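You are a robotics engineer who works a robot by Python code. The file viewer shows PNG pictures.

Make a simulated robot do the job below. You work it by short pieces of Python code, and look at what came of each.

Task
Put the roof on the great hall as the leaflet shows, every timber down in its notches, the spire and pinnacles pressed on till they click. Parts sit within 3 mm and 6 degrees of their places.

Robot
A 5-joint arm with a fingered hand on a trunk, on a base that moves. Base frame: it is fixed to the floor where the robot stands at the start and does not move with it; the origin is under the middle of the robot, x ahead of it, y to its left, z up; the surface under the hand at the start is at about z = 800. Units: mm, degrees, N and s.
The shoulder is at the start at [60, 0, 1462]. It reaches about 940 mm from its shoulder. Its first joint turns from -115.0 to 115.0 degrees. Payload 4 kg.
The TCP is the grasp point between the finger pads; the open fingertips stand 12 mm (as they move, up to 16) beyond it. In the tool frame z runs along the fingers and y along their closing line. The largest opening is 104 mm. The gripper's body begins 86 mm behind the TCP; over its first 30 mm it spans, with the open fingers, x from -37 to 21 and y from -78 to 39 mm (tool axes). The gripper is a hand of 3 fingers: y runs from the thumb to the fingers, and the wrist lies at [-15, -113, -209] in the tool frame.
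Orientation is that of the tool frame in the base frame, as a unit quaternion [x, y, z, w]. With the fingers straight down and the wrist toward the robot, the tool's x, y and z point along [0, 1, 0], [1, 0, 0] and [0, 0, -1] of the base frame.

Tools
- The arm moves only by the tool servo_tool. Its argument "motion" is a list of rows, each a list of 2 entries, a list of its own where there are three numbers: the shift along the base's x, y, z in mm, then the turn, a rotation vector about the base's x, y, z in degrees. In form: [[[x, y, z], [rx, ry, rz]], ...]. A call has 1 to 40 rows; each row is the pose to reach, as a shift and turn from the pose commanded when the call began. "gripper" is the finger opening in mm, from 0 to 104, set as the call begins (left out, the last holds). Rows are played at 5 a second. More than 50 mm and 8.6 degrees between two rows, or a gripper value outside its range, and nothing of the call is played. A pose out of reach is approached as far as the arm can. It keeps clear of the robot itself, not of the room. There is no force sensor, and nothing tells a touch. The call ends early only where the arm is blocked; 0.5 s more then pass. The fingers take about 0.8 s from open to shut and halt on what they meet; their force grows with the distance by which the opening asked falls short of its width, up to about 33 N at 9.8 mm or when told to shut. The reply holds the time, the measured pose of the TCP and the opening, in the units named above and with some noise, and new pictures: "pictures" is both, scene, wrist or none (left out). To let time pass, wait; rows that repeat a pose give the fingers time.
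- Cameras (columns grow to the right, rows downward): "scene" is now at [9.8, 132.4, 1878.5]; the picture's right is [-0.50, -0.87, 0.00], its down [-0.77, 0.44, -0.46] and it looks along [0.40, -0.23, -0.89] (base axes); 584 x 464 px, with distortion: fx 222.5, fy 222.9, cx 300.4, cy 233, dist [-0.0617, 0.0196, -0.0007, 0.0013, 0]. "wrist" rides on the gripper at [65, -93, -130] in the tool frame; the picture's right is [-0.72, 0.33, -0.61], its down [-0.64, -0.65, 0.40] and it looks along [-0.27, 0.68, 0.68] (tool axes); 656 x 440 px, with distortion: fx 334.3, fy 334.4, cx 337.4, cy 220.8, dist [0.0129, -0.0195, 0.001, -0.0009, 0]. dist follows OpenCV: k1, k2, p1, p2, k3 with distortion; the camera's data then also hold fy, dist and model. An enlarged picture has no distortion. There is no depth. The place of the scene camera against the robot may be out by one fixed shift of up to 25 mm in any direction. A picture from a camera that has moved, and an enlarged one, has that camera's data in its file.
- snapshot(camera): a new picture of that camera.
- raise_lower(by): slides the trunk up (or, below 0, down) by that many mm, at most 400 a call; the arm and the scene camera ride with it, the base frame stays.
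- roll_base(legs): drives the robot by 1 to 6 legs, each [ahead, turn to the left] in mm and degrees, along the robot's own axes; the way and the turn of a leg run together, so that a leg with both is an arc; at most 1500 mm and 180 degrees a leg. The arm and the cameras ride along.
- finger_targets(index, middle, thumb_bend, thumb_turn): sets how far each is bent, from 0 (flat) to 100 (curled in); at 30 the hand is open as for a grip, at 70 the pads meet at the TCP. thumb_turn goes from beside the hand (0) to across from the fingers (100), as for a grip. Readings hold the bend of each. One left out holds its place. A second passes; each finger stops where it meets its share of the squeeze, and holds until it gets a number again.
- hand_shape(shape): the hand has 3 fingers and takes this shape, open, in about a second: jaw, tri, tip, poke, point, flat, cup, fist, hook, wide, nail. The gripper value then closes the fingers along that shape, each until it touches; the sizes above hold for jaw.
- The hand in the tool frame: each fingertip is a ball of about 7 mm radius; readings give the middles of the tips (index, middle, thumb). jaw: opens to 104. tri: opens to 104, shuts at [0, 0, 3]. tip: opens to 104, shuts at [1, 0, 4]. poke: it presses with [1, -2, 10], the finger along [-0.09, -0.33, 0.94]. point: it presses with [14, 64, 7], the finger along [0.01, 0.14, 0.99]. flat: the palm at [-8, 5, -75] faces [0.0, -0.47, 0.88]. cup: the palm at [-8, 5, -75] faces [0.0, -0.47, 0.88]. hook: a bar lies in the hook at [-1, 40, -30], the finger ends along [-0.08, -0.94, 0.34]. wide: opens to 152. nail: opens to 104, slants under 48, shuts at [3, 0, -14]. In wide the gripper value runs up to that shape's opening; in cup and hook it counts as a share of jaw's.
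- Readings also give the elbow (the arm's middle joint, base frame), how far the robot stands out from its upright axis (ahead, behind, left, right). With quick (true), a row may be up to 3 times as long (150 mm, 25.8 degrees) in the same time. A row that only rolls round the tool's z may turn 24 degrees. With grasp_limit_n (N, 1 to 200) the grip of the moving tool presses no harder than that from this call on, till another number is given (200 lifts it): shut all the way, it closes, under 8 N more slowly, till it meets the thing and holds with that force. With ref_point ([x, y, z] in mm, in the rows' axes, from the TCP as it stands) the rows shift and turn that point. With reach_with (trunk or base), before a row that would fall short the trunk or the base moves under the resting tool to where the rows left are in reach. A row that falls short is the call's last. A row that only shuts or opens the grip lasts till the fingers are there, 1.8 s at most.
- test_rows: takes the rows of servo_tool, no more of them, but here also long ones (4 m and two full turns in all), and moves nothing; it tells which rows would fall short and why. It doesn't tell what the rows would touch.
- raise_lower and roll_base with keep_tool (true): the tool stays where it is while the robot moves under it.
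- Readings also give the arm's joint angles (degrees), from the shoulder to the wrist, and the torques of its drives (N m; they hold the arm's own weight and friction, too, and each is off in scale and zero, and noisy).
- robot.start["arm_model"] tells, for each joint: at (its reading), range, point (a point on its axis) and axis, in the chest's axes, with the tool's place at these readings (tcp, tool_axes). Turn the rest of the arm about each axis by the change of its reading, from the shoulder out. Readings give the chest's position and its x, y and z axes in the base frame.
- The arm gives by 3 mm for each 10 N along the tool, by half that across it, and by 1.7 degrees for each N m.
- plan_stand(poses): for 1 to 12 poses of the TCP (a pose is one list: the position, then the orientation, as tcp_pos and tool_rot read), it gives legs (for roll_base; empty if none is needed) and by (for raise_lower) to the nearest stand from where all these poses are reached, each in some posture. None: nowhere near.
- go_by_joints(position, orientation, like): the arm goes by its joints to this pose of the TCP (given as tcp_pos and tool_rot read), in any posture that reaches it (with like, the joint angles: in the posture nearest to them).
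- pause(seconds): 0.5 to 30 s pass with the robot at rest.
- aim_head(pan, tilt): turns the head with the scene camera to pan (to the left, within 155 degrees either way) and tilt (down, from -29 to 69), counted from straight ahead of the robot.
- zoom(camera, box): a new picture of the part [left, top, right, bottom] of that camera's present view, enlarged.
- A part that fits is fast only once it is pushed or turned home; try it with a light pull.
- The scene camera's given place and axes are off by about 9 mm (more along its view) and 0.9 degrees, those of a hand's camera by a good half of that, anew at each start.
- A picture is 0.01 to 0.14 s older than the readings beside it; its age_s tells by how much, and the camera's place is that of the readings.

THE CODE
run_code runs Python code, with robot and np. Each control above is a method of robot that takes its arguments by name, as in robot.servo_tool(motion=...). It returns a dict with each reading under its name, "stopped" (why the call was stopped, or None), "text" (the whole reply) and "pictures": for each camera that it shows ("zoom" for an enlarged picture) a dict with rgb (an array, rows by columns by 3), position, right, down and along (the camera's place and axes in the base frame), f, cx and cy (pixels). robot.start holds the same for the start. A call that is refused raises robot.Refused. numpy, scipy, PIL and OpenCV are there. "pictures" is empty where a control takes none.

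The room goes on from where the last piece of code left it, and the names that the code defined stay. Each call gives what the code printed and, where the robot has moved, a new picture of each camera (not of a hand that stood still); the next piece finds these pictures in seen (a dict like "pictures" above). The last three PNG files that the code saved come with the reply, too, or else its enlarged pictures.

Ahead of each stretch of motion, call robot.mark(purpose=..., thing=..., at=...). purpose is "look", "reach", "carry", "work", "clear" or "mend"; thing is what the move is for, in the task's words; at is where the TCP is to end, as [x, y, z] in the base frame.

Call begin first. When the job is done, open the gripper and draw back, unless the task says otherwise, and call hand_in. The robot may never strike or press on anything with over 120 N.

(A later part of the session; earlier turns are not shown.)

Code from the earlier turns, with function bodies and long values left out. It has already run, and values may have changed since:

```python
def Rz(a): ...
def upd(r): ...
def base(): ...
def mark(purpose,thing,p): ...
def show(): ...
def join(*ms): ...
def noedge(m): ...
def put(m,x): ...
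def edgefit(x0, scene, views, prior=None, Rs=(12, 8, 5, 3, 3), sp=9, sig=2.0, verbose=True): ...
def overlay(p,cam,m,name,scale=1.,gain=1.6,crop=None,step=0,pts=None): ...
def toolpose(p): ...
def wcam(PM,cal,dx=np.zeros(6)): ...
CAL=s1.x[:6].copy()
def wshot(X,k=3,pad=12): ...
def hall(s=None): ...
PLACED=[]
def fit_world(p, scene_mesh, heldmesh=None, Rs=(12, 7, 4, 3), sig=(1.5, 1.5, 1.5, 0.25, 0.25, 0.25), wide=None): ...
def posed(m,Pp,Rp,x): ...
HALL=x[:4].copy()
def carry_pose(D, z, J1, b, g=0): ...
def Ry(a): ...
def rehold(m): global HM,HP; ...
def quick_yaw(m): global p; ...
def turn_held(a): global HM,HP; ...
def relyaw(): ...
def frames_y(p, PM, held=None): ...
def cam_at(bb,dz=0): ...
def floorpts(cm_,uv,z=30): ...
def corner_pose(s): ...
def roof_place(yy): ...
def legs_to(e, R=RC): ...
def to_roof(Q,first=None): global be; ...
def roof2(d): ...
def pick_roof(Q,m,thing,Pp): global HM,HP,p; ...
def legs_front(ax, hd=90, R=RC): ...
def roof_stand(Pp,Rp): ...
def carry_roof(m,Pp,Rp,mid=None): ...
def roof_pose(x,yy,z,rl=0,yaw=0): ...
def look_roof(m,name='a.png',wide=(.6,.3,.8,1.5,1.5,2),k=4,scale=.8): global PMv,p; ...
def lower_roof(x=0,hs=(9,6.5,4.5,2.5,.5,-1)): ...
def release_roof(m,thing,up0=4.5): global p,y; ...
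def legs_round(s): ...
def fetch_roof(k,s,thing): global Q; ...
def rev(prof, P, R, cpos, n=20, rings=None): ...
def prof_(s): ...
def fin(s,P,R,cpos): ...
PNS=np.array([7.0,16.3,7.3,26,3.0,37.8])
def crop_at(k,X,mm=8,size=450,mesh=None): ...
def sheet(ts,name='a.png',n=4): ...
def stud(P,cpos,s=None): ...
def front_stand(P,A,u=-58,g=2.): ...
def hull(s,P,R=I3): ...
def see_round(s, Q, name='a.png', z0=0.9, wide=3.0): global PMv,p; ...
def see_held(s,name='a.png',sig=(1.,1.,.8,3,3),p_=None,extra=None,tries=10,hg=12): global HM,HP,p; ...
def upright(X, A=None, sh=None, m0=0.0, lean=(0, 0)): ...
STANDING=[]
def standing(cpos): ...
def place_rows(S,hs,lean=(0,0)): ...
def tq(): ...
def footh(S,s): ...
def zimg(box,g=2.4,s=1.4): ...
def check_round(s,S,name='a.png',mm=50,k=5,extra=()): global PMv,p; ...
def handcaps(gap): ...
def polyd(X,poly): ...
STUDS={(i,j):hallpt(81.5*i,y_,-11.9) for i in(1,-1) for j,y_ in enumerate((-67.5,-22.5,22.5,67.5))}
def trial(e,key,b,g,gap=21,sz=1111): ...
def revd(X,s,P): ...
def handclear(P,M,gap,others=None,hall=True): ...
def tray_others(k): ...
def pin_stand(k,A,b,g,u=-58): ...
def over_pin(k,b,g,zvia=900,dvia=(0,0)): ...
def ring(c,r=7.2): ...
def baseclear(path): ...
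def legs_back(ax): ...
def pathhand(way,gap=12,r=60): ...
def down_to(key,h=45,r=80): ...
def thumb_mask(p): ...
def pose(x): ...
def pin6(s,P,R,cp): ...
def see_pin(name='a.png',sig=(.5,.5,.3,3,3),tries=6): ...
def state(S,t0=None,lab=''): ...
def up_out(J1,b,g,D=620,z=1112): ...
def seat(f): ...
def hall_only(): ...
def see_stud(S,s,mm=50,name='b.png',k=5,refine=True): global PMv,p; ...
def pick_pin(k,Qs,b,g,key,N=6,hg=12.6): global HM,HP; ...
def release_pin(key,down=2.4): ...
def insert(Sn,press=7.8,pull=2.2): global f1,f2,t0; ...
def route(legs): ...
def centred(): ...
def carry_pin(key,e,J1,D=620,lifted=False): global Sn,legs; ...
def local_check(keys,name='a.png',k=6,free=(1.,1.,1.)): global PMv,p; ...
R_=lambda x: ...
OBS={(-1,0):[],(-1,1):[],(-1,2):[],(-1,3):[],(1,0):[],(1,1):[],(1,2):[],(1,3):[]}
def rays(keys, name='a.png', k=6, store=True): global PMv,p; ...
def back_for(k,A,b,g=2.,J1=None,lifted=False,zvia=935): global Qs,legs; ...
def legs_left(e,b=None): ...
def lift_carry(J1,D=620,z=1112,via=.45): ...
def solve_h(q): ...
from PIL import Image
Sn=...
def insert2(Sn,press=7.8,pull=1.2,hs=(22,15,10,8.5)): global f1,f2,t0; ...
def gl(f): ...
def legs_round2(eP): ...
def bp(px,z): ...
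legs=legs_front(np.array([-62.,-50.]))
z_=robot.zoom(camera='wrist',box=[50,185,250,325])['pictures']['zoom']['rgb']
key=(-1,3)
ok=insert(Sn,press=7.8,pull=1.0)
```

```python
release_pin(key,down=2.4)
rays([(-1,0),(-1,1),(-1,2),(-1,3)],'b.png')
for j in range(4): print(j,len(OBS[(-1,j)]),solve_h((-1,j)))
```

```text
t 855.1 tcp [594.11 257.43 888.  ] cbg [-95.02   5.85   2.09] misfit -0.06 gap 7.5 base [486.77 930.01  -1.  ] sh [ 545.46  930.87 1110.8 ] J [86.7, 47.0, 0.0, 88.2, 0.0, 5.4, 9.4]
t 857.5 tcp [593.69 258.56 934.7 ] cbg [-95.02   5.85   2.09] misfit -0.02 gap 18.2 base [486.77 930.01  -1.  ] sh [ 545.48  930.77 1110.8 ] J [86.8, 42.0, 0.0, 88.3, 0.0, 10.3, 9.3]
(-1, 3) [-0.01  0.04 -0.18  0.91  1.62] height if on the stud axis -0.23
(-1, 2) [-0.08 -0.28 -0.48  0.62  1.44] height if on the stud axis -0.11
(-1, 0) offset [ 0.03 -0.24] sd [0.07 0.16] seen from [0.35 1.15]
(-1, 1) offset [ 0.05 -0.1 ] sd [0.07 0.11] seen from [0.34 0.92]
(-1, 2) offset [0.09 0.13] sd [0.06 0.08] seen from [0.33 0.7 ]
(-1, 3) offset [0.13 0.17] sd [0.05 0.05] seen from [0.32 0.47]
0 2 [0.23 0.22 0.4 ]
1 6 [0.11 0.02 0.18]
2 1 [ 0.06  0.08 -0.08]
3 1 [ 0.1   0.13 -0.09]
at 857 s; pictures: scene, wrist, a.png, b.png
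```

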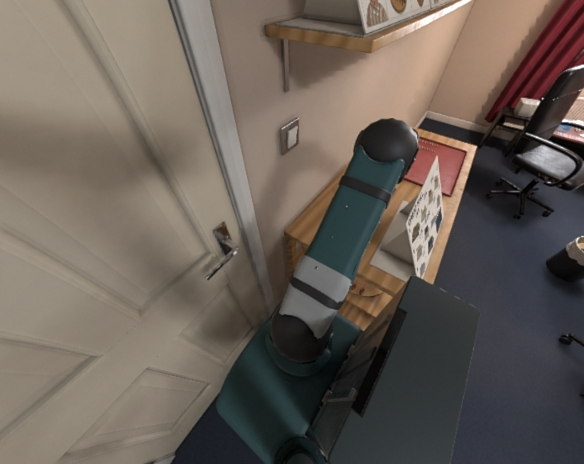

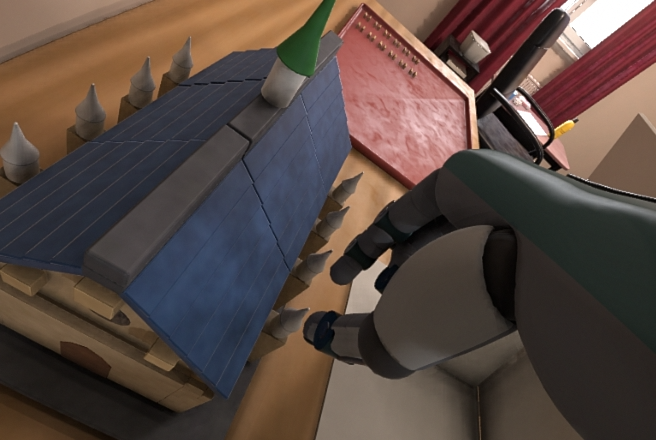

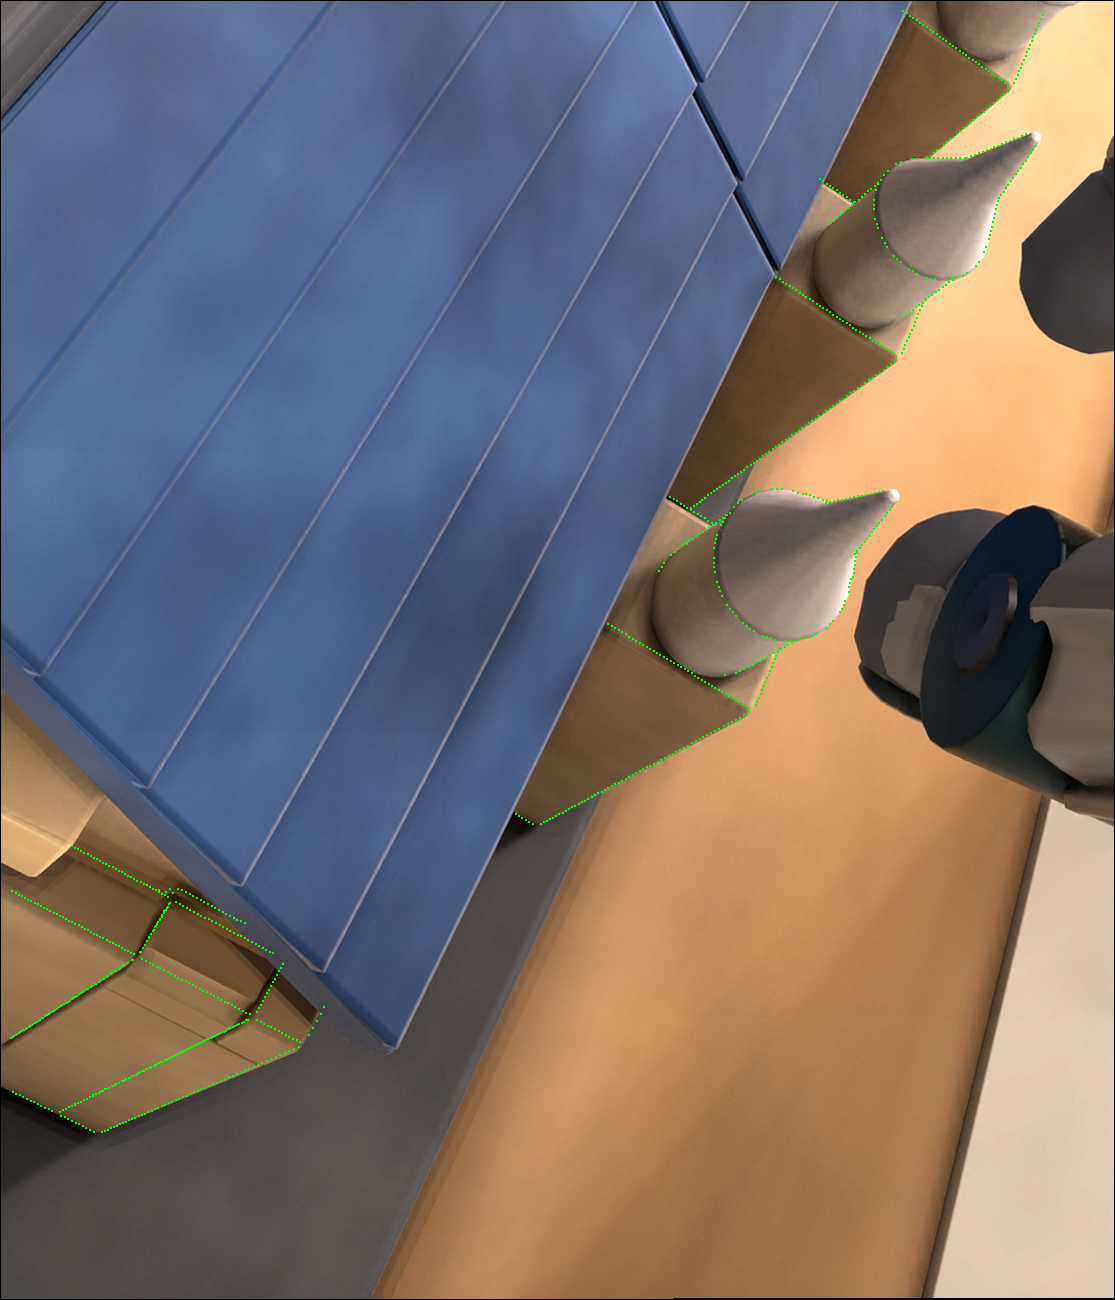

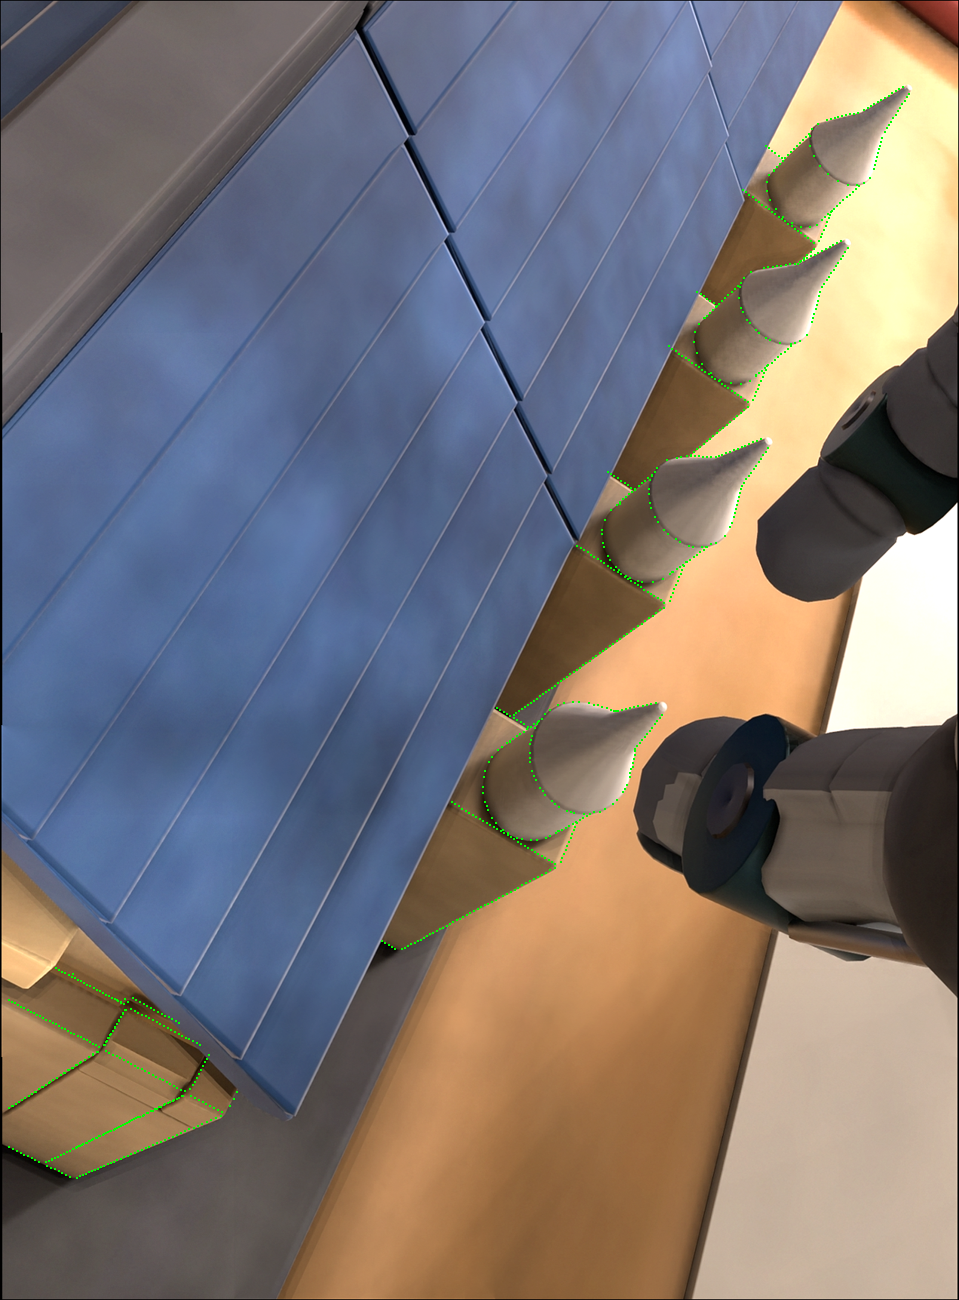

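```python
p=wshot(np.concatenate([hull(PNS,S) for S in STUDS.values()]+[hull(*STANDING[0][:2])]+[np.array([[*(HALL[:2]+Rz(HALL[3])[:2,:2]@[a,b]),z] for a in(-70,70) for b in(-125,125) for z in (830,890)])]),3,pad=5)
cp=wcam(toolpose(p),CAL)[0]
env=join(hall_only(),noedge(join(*standing(cp))))
PMv=fit_world(p,env,Rs=(12,7,4,3),sig=(2,2,1.2,.2,.2,.25));cm_=wcam(PMv,CAL)
roofs=noedge(join(*PLACED[-3:]))
for s_,S_,R0_ in STANDING:
    oth=[noedge(fin(a,B,C,cm_[0])) for a,B,C in STANDING if np.linalg.norm(B-S_)>3];x0=np.array([0,0,0,.35,.85]);sc=lambda x:join(fin(s_,S_+x[:3],R_(x),cm_[0]),roofs,*oth)
    x,sd=edgefit(x0,sc,[(p,lambda x:cm_)],prior=lambda x:(x-x0)/[1.5,1.5,.02,1,1],Rs=(8,5,3),sp=3,verbose=False);d_=cm_[0]-S_;print(S_.round(0),'offset',x.round(2),'seen from',(d_[:2]/d_[2]).round(2))
overlay(p,cm_,join(hall_only(),*PLACED[-3:],*standing(cm_[0])),'a.png',min(1.5,1400/max(p['rgb'].shape[:2])),gain=1.7)
```

```text
fit: [(272, 350, 0.78)]
tool corr [ 0.83  0.55 -0.39 -1.07 -0.    0.02] sd [0.17 0.11 0.24 0.05 0.1  0.04]
[675. 187. 960.] offset [-0.43  1.04  0.    0.36  0.13] seen from [-0.15  1.55]
[753. 116. 872.] offset [ 0.52  0.08 -0.    0.08  0.91] seen from [-0.48  1.22]
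[754. 161. 872.] offset [ 0.22  1.11 -0.   -0.05  1.35] seen from [-0.49  0.99]
[757. 206. 872.] offset [-0.71  1.3  -0.   -0.28  1.74] seen from [-0.5   0.75]
[759. 251. 872.] offset [-1.02  1.29 -0.   -0.81  2.04] seen from [-0.52  0.52]
[592. 168. 872.] offset [ 0.02  0.38 -0.    0.29  1.3 ] seen from [0.34 0.95]
[594. 213. 872.] offset [ 0.24  0.9  -0.    0.51  1.81] seen from [0.33 0.72]
[590. 123. 872.] offset [-0.11 -0.06 -0.    0.23  0.92] seen from [0.35 1.18]
[596. 258. 872.] offset [ 0.42  1.05 -0.    0.82  1.98] seen from [0.32 0.48]
at 857 s; pictures: a.png
```

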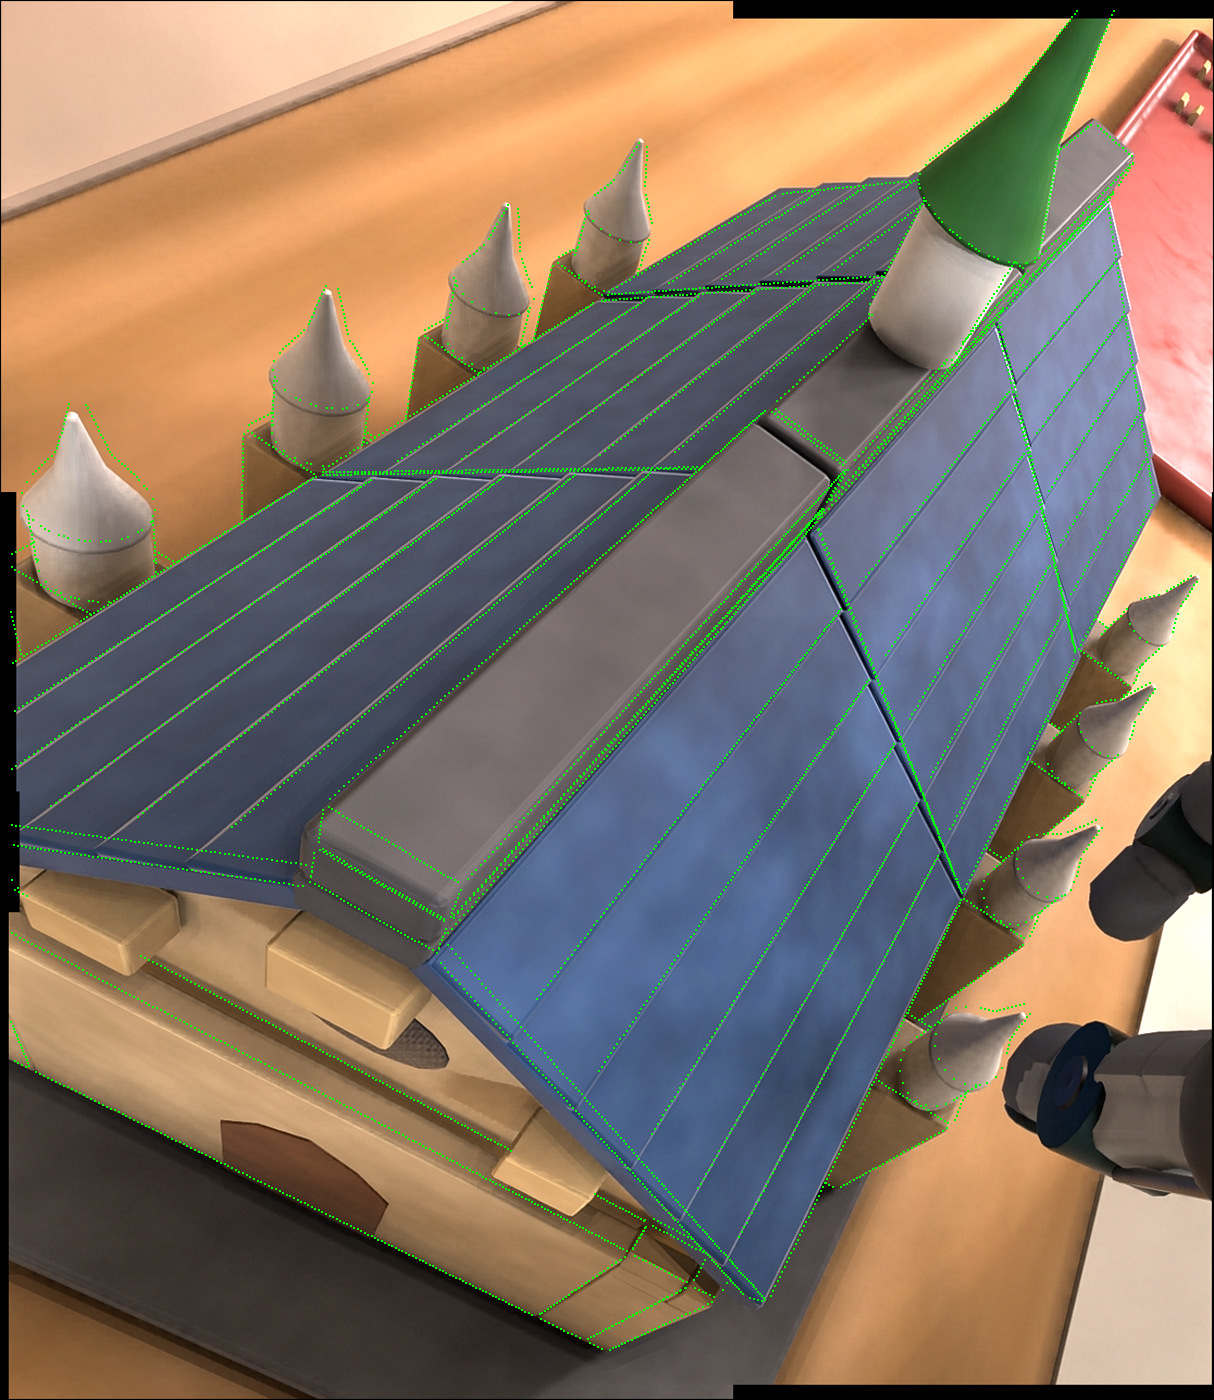

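```python
print(len(PLACED),[np.round((m[0].reshape(-1,3).mean(0)-HALL[:3])@Rz(HALL[3]),1).tolist() for m in PLACED])
print([ (np.round(((m[0].reshape(-1,3)-HALL[:3])@Rz(HALL[3])).min(0),1).tolist(),np.round(((m[0].reshape(-1,3)-HALL[:3])@Rz(HALL[3])).max(0),1).tolist()) for m in PLACED[-6:]])
```

```text
12 [[-0.5, 111.8, 27.6], [-0.1, -111.5, 27.2], [-0.1, -67.1, 23.7], [-0.1, -22.8, 23.6], [-0.2, 22.3, 23.5], [-0.0, 67.0, 23.5], [30.0, -0.0, 23.4], [-30.1, 0.3, 23.5], [-0.2, 0.2, 59.6], [-0.1, 0.9, 54.2], [-0.2, 80.5, 44.6], [-0.2, -79.9, 44.4]]
[([24.1, -122.6, 17.7], [35.8, 122.6, 31.1]), ([-36.2, -122.3, 17.8], [-24.1, 122.9, 31.2]), ([-7.5, -122.3, 43.8], [7.1, 122.7, 63.9]), ([-67.5, -38.8, 1.3], [67.8, 40.8, 82.0]), ([-67.7, 41.0, 1.7], [67.3, 120.1, 77.1]), ([-68.0, -120.2, 1.0], [68.0, -39.2, 77.1])]
at 857 s; pictures: none, as the robot has not moved
```

```python
def final_fit(name='a.png',k=4):
    global p,PMv
    p=wshot(np.concatenate([hull(PNS,S) for S in STUDS.values()]+[hull(*STANDING[0][:2])]+[np.array([[*(HALL[:2]+Rz(HALL[3])[:2,:2]@[a,b]),z] for a in(-70,70) for b in(-125,125) for z in (830,890)])]),k,pad=5)
    PM_=toolpose(p);cp=wcam(PM_,CAL)[0]
    env=join(noedge(put(hall(),HALL)),noedge(join(*PLACED)),*standing(cp)[1:])
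    x,sd=edgefit(np.zeros(6),lambda x:env,[(p,lambda x:wcam(PM_,CAL,x))],prior=lambda x:x/[2,2,1.2,.3,.3,.3],Rs=(14,9,5,3),sp=4);print('corr',x,sd)
    cm=wcam(PM_,CAL,x);RH=Rz(HALL[3]);ms=[]
    for i,nm in ((9,'mid roof'),(10,'left roof'),(11,'right roof'),(8,'ridge'),(6,'purlin'),(7,'purlin')):
        m=PLACED[i];C=m[0].reshape(-1,3).mean(0);loc=((m[0]-C)@RH,m[1],m[2]);rest=noedge(join(put(hall(),HALL),*[q for j,q in enumerate(PLACED) if j!=i],*standing(cp)))
        try:
            y,sd=edgefit(np.zeros(6),lambda y:join(rest,posed(loc,C,RH,y)),[(p,lambda y:cm)],prior=lambda y:y/([3,3,3,2,2,2] if i>8 else [2,3,1,.3,.3,.3]),Rs=(20,12,7,4,3),sp=7);print(nm,'shift',y[:3].round(2),'turn',y[3:].round(2),'sd',sd[:3].round(2));ms.append(posed(loc,C,RH,y))
        except Exception as ex: print(nm,'not seen',ex);ms.append(m)
    overlay(p,cm,join(put(hall(),HALL),noedge(join(*PLACED[:6])),*ms,*standing(cm[0])),name,min(1.5,1500/max(p['rgb'].shape[:2])),gain=1.7)
final_fit()
```

```text
fit: [(770, 779, 0.59)]
corr [ 1.04 -0.79  1.88  0.04  0.01 -0.13] [0.07 0.06 0.1  0.04 0.04 0.02]
fit: [(1076, 1092, 0.75)]
mid roof shift [-0.37  2.26  2.83] turn [ 0.26  0.31 -0.18] sd [0.02 0.09 0.06]
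fit: [(1815, 2098, 0.73)]
left roof shift [0.03 0.79 2.73] turn [ 0.38 -0.5   0.2 ] sd [0.01 0.02 0.03]
fit: [(642, 651, 0.64)]
right roof shift [-0.31  2.26  1.97] turn [0.06 0.28 0.17] sd [0.03 0.24 0.11]
fit: [(84, 84, 0.75)]
ridge shift [ 0.54  0.57 -0.13] turn [ 0.45 -0.03 -0.05] sd [0.52 0.15 0.67]
fit: [(79, 79, 0.61)]
purlin shift [ 0.02 -0.1  -0.16] turn [ 0.34 -0.05  0.01] sd [0.56 0.16 0.76]
fit: [(64, 64, 0.83)]
purlin shift [ 0.36  0.62 -0.38] turn [ 0.23  0.13 -0.04] sd [0.55 0.2  0.85]
at 857 s; pictures: a.png
```

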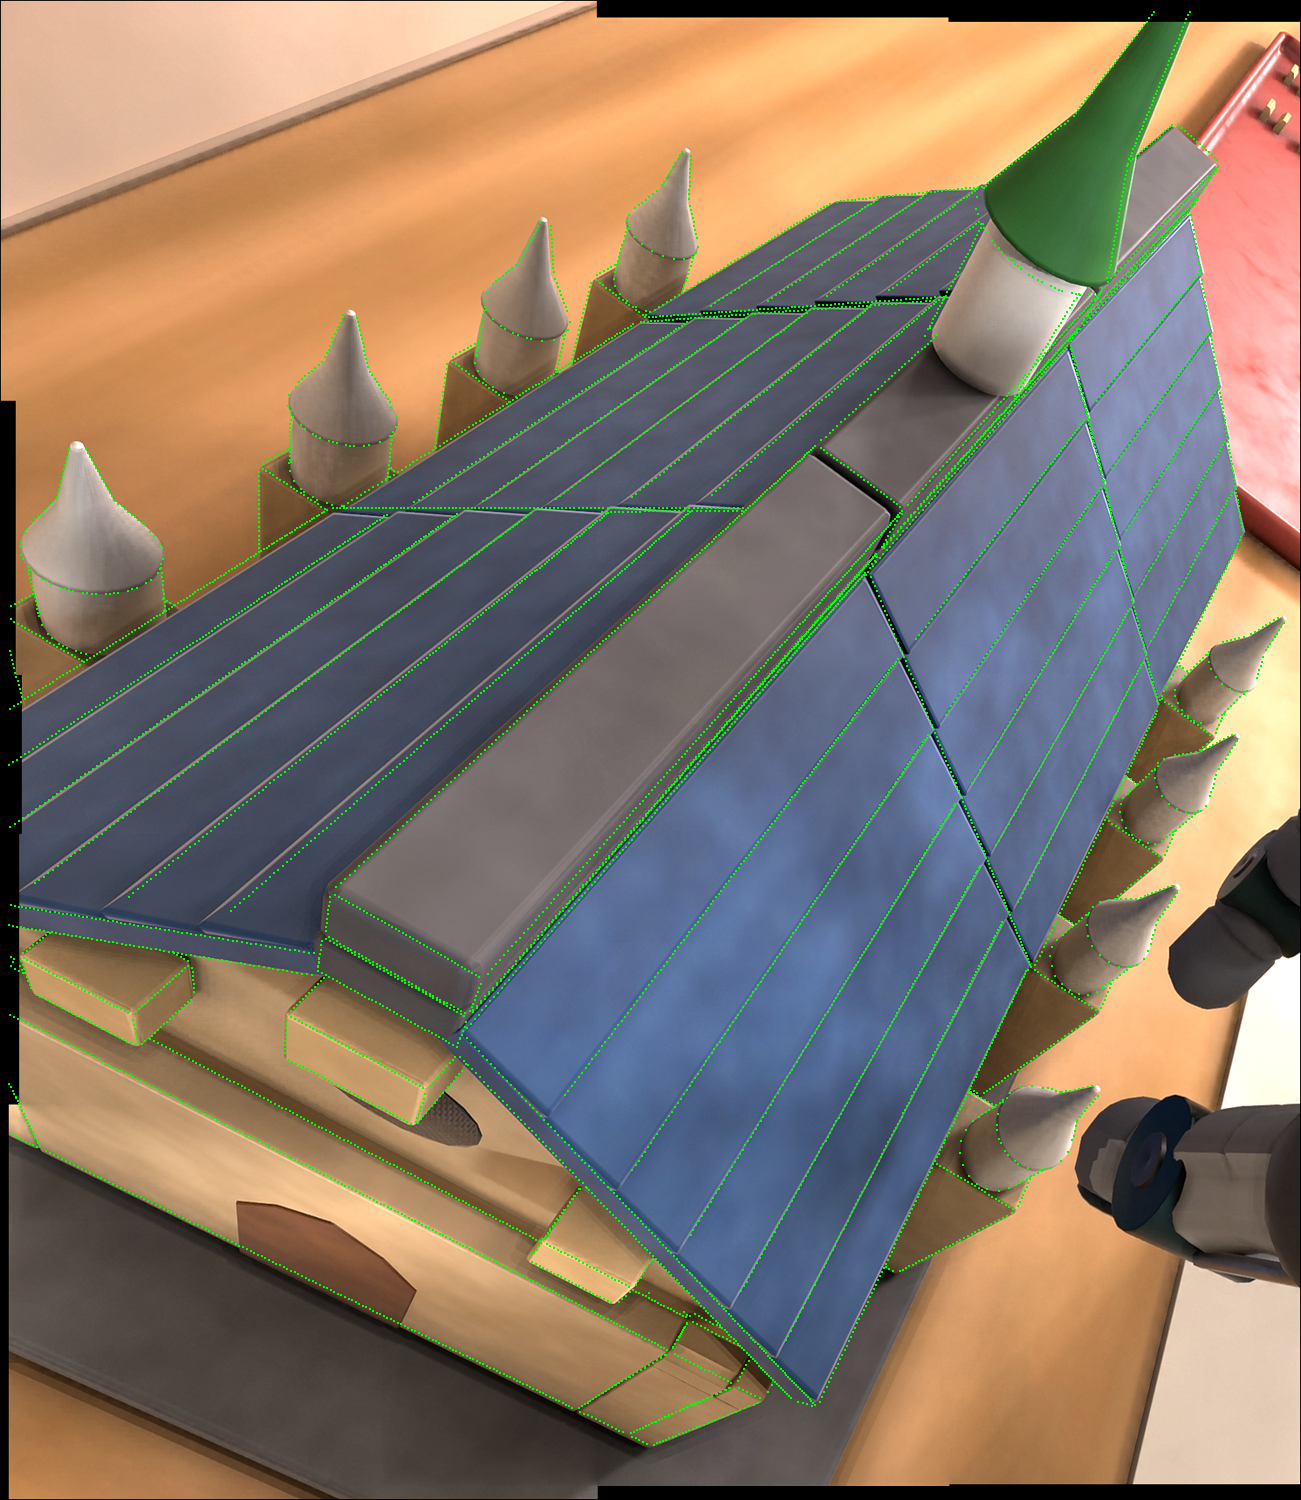

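```python
p1=p
Pc,Mc=carry_pose(560,1112,87,5.,2.);mark('clear','great hall',Pc)
r=up_out(87,5.,2.,D=560)
```

```text
[54 69] {'spire': (73.1, 'index'), 'pin6': (34.1, 'index'), 'pin8': (27.1, 'thumb'), 'roof': (40.0, 'thumb'), 'wall': (186.3, 'camera')}
t 858.9 tcp [ 589.22  248.5  1113.5 ] cbg [-94.54   5.15   2.12] misfit -0.07 gap 18.2 base [486.77 930.01  -1.  ] sh [ 545.43  930.96 1110.8 ] J [87.1, 31.4, 0.0, 75.2, 0.0, 34.1, 8.2]
at 859 s; pictures: scene, wrist
```

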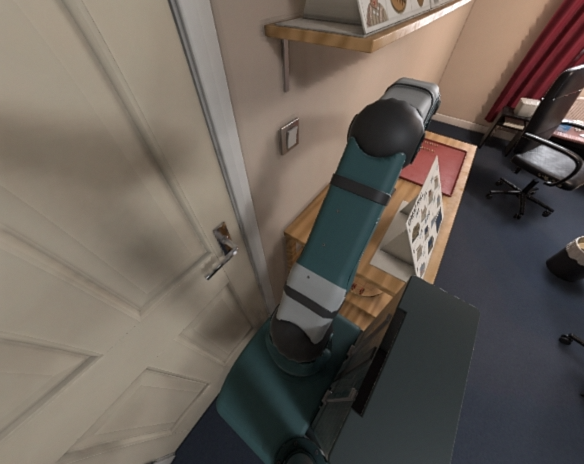

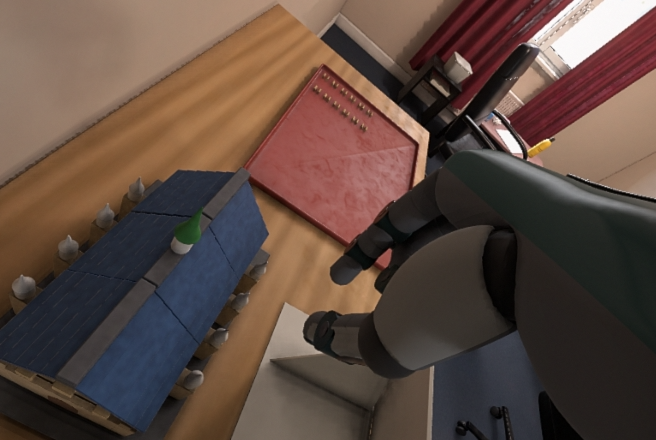

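```python
final_fit('a.png',k=5);p2=p
print(CAL)
```

```text
fit: [(445, 449, 0.7)]
corr [ 0.48  0.64  0.11  0.05 -0.08  0.07] [0.42 0.36 0.24 0.09 0.09 0.03]
fit: [(1017, 1175, 0.72)]
mid roof shift [-0.84  2.03  5.14] turn [ 0.48 -0.22 -0.06] sd [0.02 0.08 0.15]
fit: [(1619, 1757, 0.48)]
left roof shift [-0.19  0.33  3.95] turn [ 0.06 -0.55  0.14] sd [0.01 0.02 0.09]
fit: [(843, 900, 0.74)]
right roof shift [-0.49  2.62  4.35] turn [ 0.55 -0.33  0.1 ] sd [0.03 0.16 0.21]
fit: [(44, 44, 0.65)]
ridge shift [ 0.16  0.71 -0.11] turn [ 0.23 -0.06  0.01] sd [0.58 0.1  0.96]
fit: [(38, 39, 0.66)]
purlin shift [-0.41 -0.02 -0.08] turn [ 0.16 -0.04  0.05] sd [0.6  0.11 0.98]
fit: [(31, 31, 0.77)]
purlin shift [ 0.12  0.73 -0.08] turn [ 0.14 -0.    0.01] sd [0.6  0.12 0.98]
[ 5.34  2.69 -0.62  0.48 -0.39  0.01]
at 859 s; pictures: a.png
```

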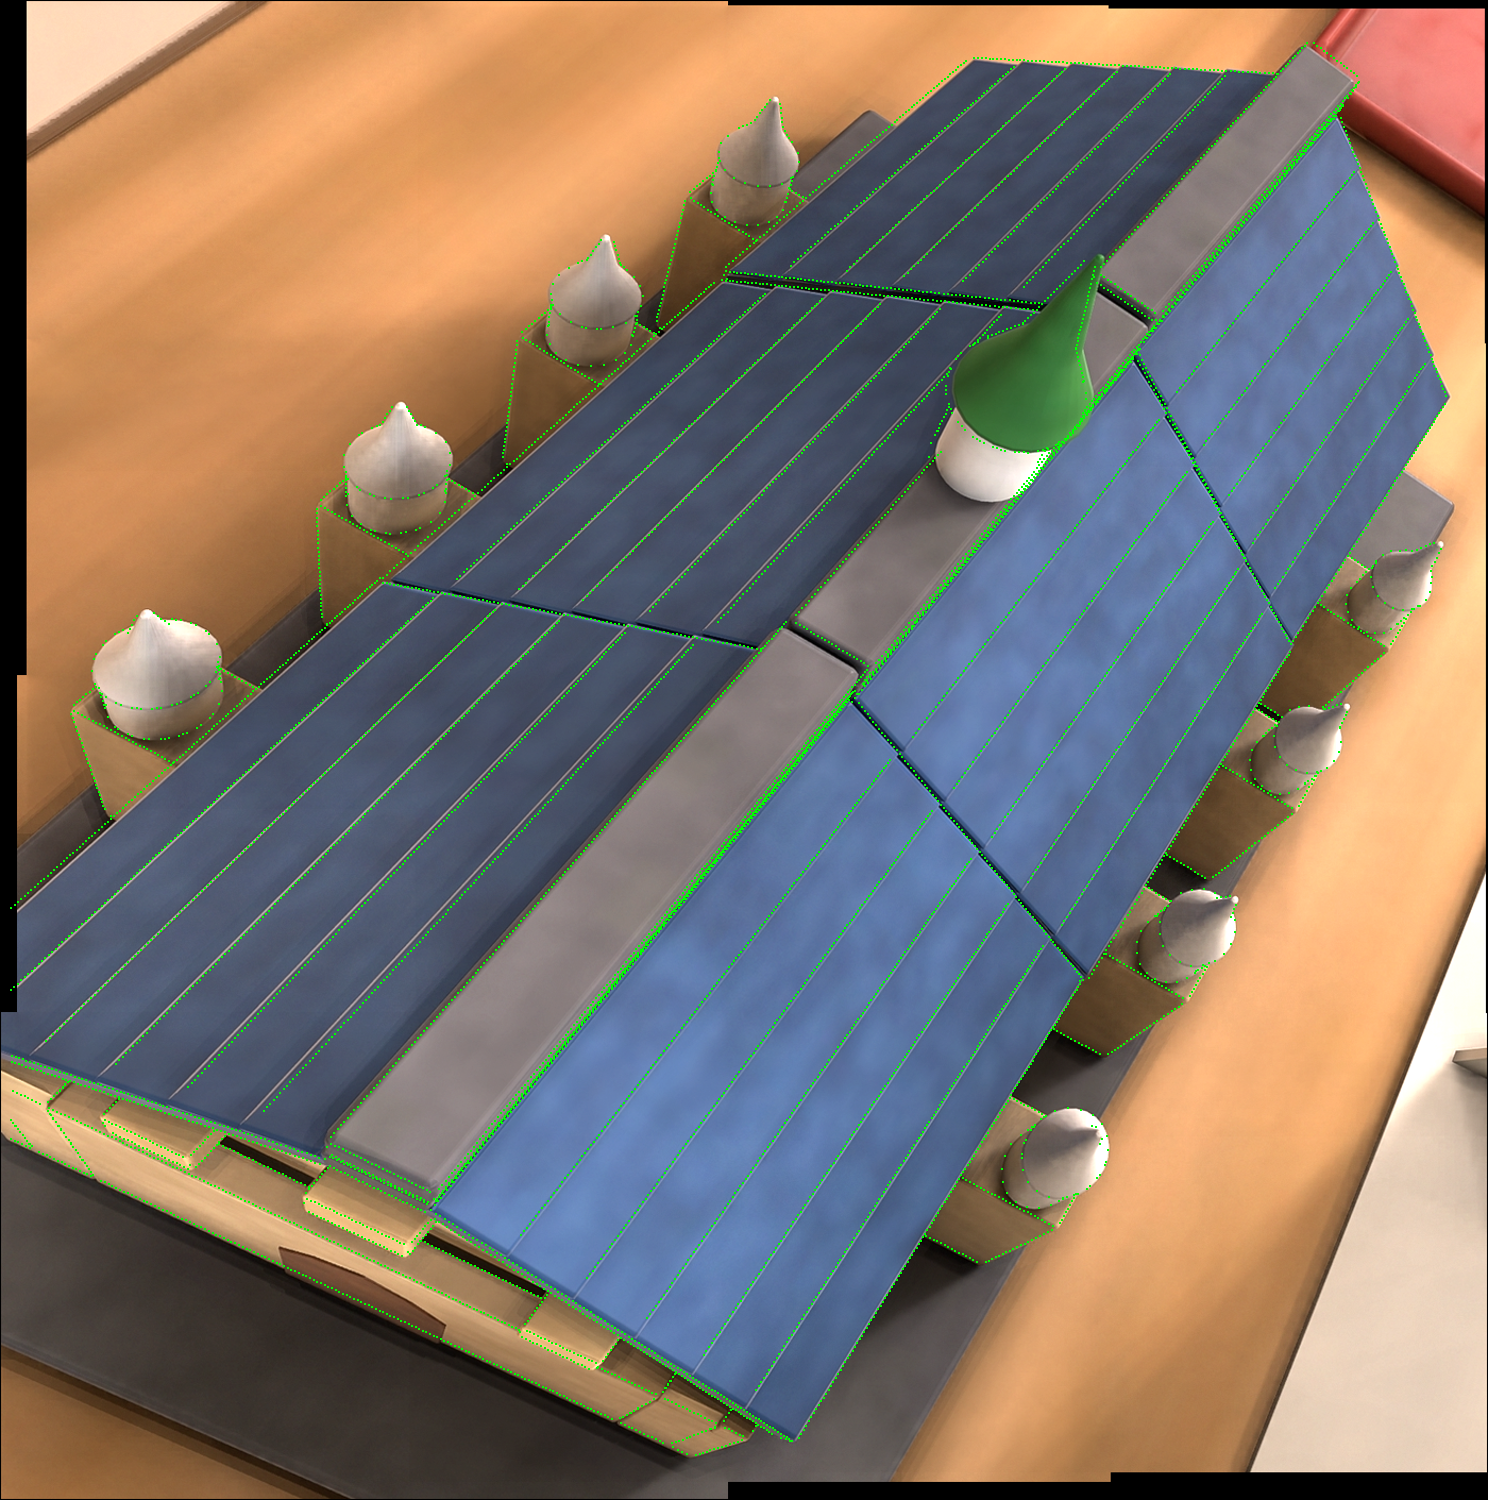

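```python
RH=Rz(HALL[3]);cams=[]
for q in (p1,p2):
    PM_=toolpose(q);cp=wcam(PM_,CAL)[0]
    env=join(put(hall(),HALL),noedge(join(*PLACED[:6],*PLACED[9:])),*PLACED[6:9],*standing(cp)[1:])
    x,sd=edgefit(np.zeros(6),lambda x:env,[(q,lambda x:wcam(PM_,CAL,x))],prior=lambda x:x/[2,2,1.2,.3,.3,.3],Rs=(14,9,5,3),sp=4);print('corr',x,sd);cams.append(wcam(PM_,CAL,x))
ms=[]
for i,nm in ((9,'mid roof'),(10,'left roof'),(11,'right roof')):
    m=PLACED[i];V=(m[0]-HALL[:3])@RH;Cl=np.array([0,(V[:,1].min()+V[:,1].max())/2,60.]);C=HALL[:3]+RH@Cl;loc=V-Cl
    rest=noedge(join(put(hall(),HALL),*[q for j,q in enumerate(PLACED) if j!=i],*standing(cams[0][0])))
    mk=lambda y:posed((loc*(1+y[6:9]/100),m[1],m[2]),C,RH,y)
    y,sd=edgefit(np.zeros(9),lambda y:join(rest,mk(y)),[(p1,lambda y:cams[0]),(p2,lambda y:cams[1])],prior=lambda y:y/[3,3,3,2,2,2,3,3,3],Rs=(14,9,6,4,3),sp=7)
    print(nm,'model centre y %.2f'%Cl[1],'shift',y[:3].round(2),'turn',y[3:6].round(2),'scale %',y[6:].round(2),'sd',sd[:3].round(2));ms.append(mk(y))
overlay(p1,cams[0],join(put(hall(),HALL),noedge(join(*PLACED[:6])),*PLACED[6:9],*ms,*standing(cams[0][0])),'a.png',min(1.5,1400/max(p1['rgb'].shape[:2])),gain=1.7)
```

```text
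fit: [(1722, 2557, 0.9)]
corr [ 0.5   0.25  0.08 -0.84 -0.33 -0.03] [0.03 0.04 0.06 0.02 0.02 0.01]
fit: [(1715, 1762, 0.63)]
corr [-0.04  0.83 -0.41 -0.06 -0.21  0.1 ] [0.13 0.09 0.1  0.02 0.03 0.01]
fit: [(948, 966, 0.63), (1054, 1111, 0.66)]
mid roof model centre y 0.98 shift [-0.53  0.64  0.93] turn [-1.43 -0.27 -0.21] scale % [ 2.03 -0.25  5.47] sd [0.02 0.08 0.1 ]
fit: [(1733, 2039, 0.84), (1614, 1706, 0.58)]
left roof model centre y 80.54 shift [-0.1  -0.29 -0.36] turn [-0.34 -0.67  0.13] scale % [2.27 0.35 5.77] sd [0.01 0.04 0.07]
fit: [(638, 647, 0.61), (838, 858, 0.89)]
right roof model centre y -79.68 shift [-0.39  1.81  2.14] turn [-1.24 -0.15  0.06] scale % [ 0.85 -1.23  1.82] sd [0.02 0.14 0.12]
at 859 s; pictures: a.png
```

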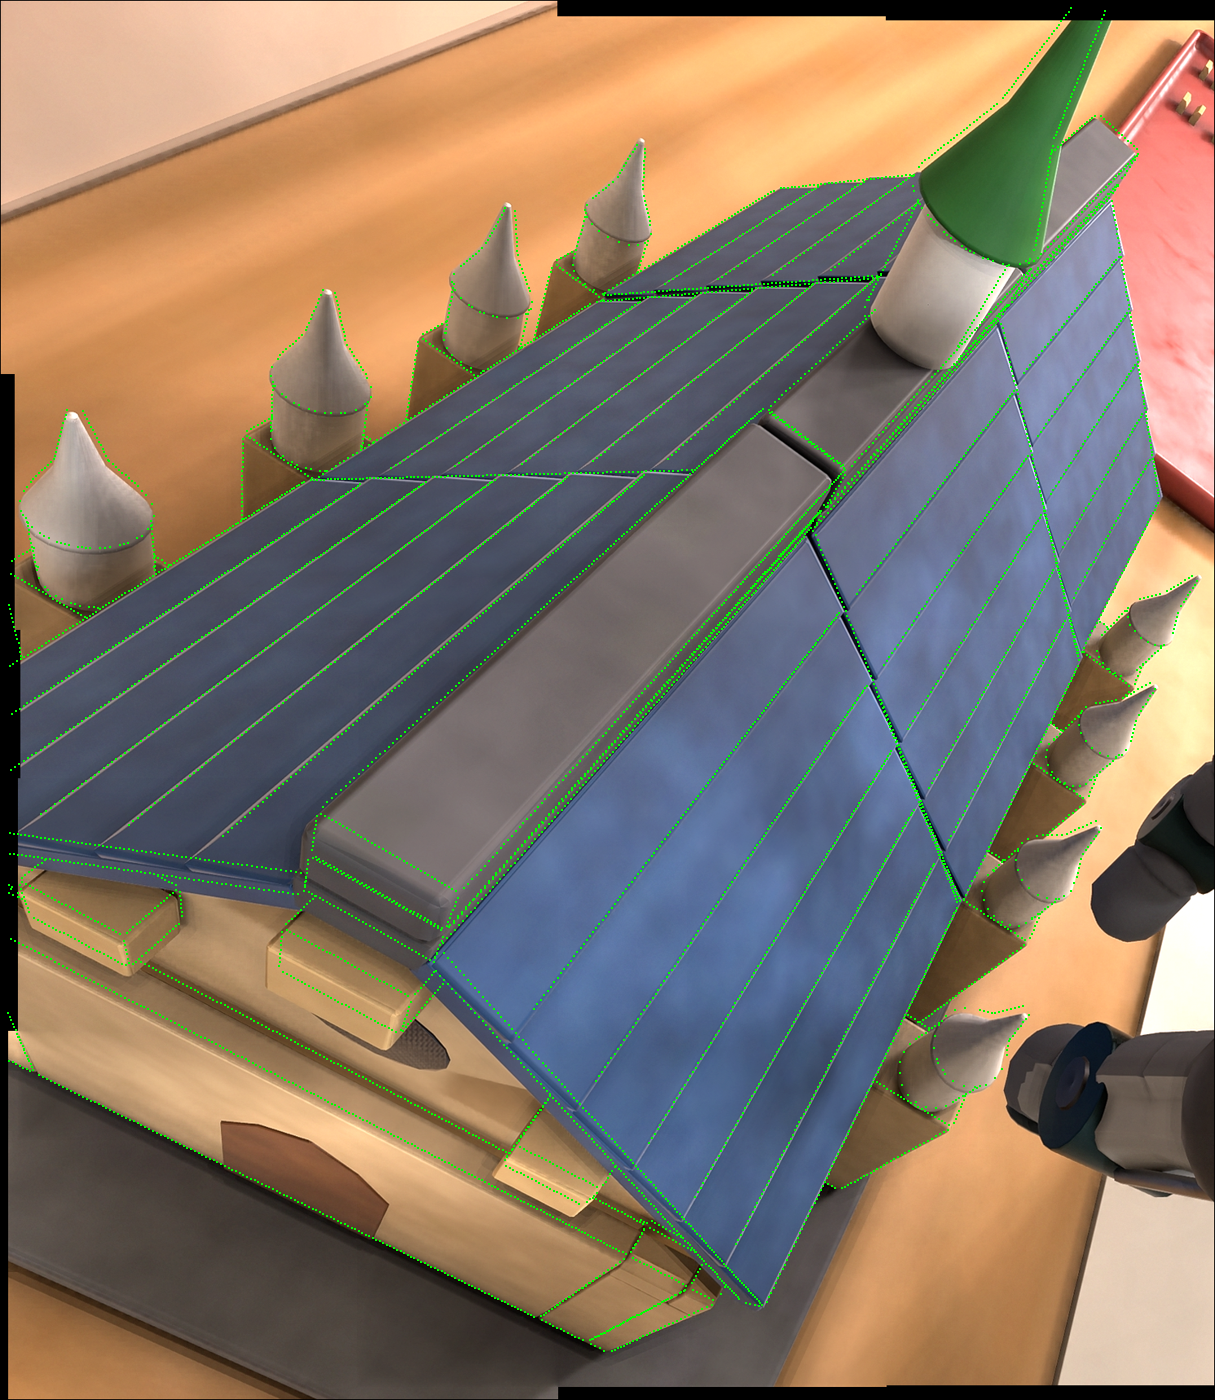

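```python
cams=[]
for q in (p1,p2):
    PM_=toolpose(q);cp=wcam(PM_,CAL)[0];pr=lambda x:x/[2,2,1.2,.3,.3,.3];vw=[(q,lambda x:wcam(PM_,CAL,x))]
    env=join(noedge(put(hall(),HALL)),noedge(join(*PLACED)),*standing(cp)[1:])
    x,sd=edgefit(np.zeros(6),lambda x:env,vw,prior=pr,Rs=(14,9,5,3),sp=4)
    env=join(put(hall(),HALL),noedge(join(*PLACED[:6],*PLACED[9:])),*PLACED[6:9],*standing(cp)[1:])
    x,sd=edgefit(x,lambda x:env,vw,prior=pr,Rs=(4,3,3),sp=4);print('corr',x,sd);cams.append(wcam(PM_,CAL,x))
ms=[]
for i,nm in ((9,'mid roof'),(10,'left roof'),(11,'right roof')):
    m=PLACED[i];V=(m[0]-HALL[:3])@RH;Cl=np.array([0,(V[:,1].min()+V[:,1].max())/2,60.]);C=HALL[:3]+RH@Cl;loc=V-Cl
    rest=noedge(join(put(hall(),HALL),*[q for j,q in enumerate(PLACED) if j!=i],*standing(cams[0][0])))
    mk=lambda y:posed((loc*(1+y[6:9]/100),m[1],m[2]),C,RH,y)
    y,sd=edgefit(np.zeros(9),lambda y:join(rest,mk(y)),[(p1,lambda y:cams[0]),(p2,lambda y:cams[1])],prior=lambda y:y/[3,3,3,2,2,2,3,3,3],Rs=(14,9,6,4,3),sp=7)
    print(nm,'model centre y %.2f'%Cl[1],'shift',y[:3].round(2),'turn',y[3:6].round(2),'scale %',y[6:].round(2),'sd',sd[:3].round(2));ms.append(mk(y))
overlay(p1,cams[0],join(put(hall(),HALL),noedge(join(*PLACED[:6])),*PLACED[6:9],*ms,*standing(cams[0][0])),'a.png',min(1.5,1400/max(p1['rgb'].shape[:2])),gain=1.7)
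overlay(p2,cams[1],join(put(hall(),HALL),noedge(join(*PLACED[:6])),*PLACED[6:9],*ms,*standing(cams[1][0])),'b.png',min(1.5,1400/max(p2['rgb'].shape[:2])),gain=1.7)
```

```text
fit: [(770, 779, 0.59)]
fit: [(2253, 2526, 0.67)]
corr [ 0.68 -0.99  1.57 -0.1  -0.18  0.01] [0.03 0.02 0.05 0.01 0.02 0.01]
fit: [(445, 449, 0.7)]
fit: [(1734, 1760, 0.66)]
corr [-0.14  1.04 -0.41 -0.09 -0.24  0.09] [0.13 0.08 0.1  0.02 0.03 0.01]
fit: [(1075, 1084, 0.71), (1080, 1112, 0.68)]
mid roof model centre y 0.98 shift [-0.53  1.03  2.41] turn [-0.95 -0.14 -0.24] scale % [ 1.52 -0.29  5.24] sd [0.02 0.08 0.09]
fit: [(1996, 2092, 0.63), (1690, 1744, 0.66)]
left roof model centre y 80.54 shift [-0.17  0.5   2.13] turn [-0.69 -0.53  0.12] scale % [ 1.75 -0.5   6.37] sd [0.01 0.04 0.06]
fit: [(637, 650, 0.75), (842, 857, 0.74)]
right roof model centre y -79.68 shift [-0.24  0.74  1.5 ] turn [-0.52 -0.13  0.26] scale % [ 1.14 -0.34  2.33] sd [0.03 0.14 0.13]
at 859 s; pictures: a.png, b.png
```

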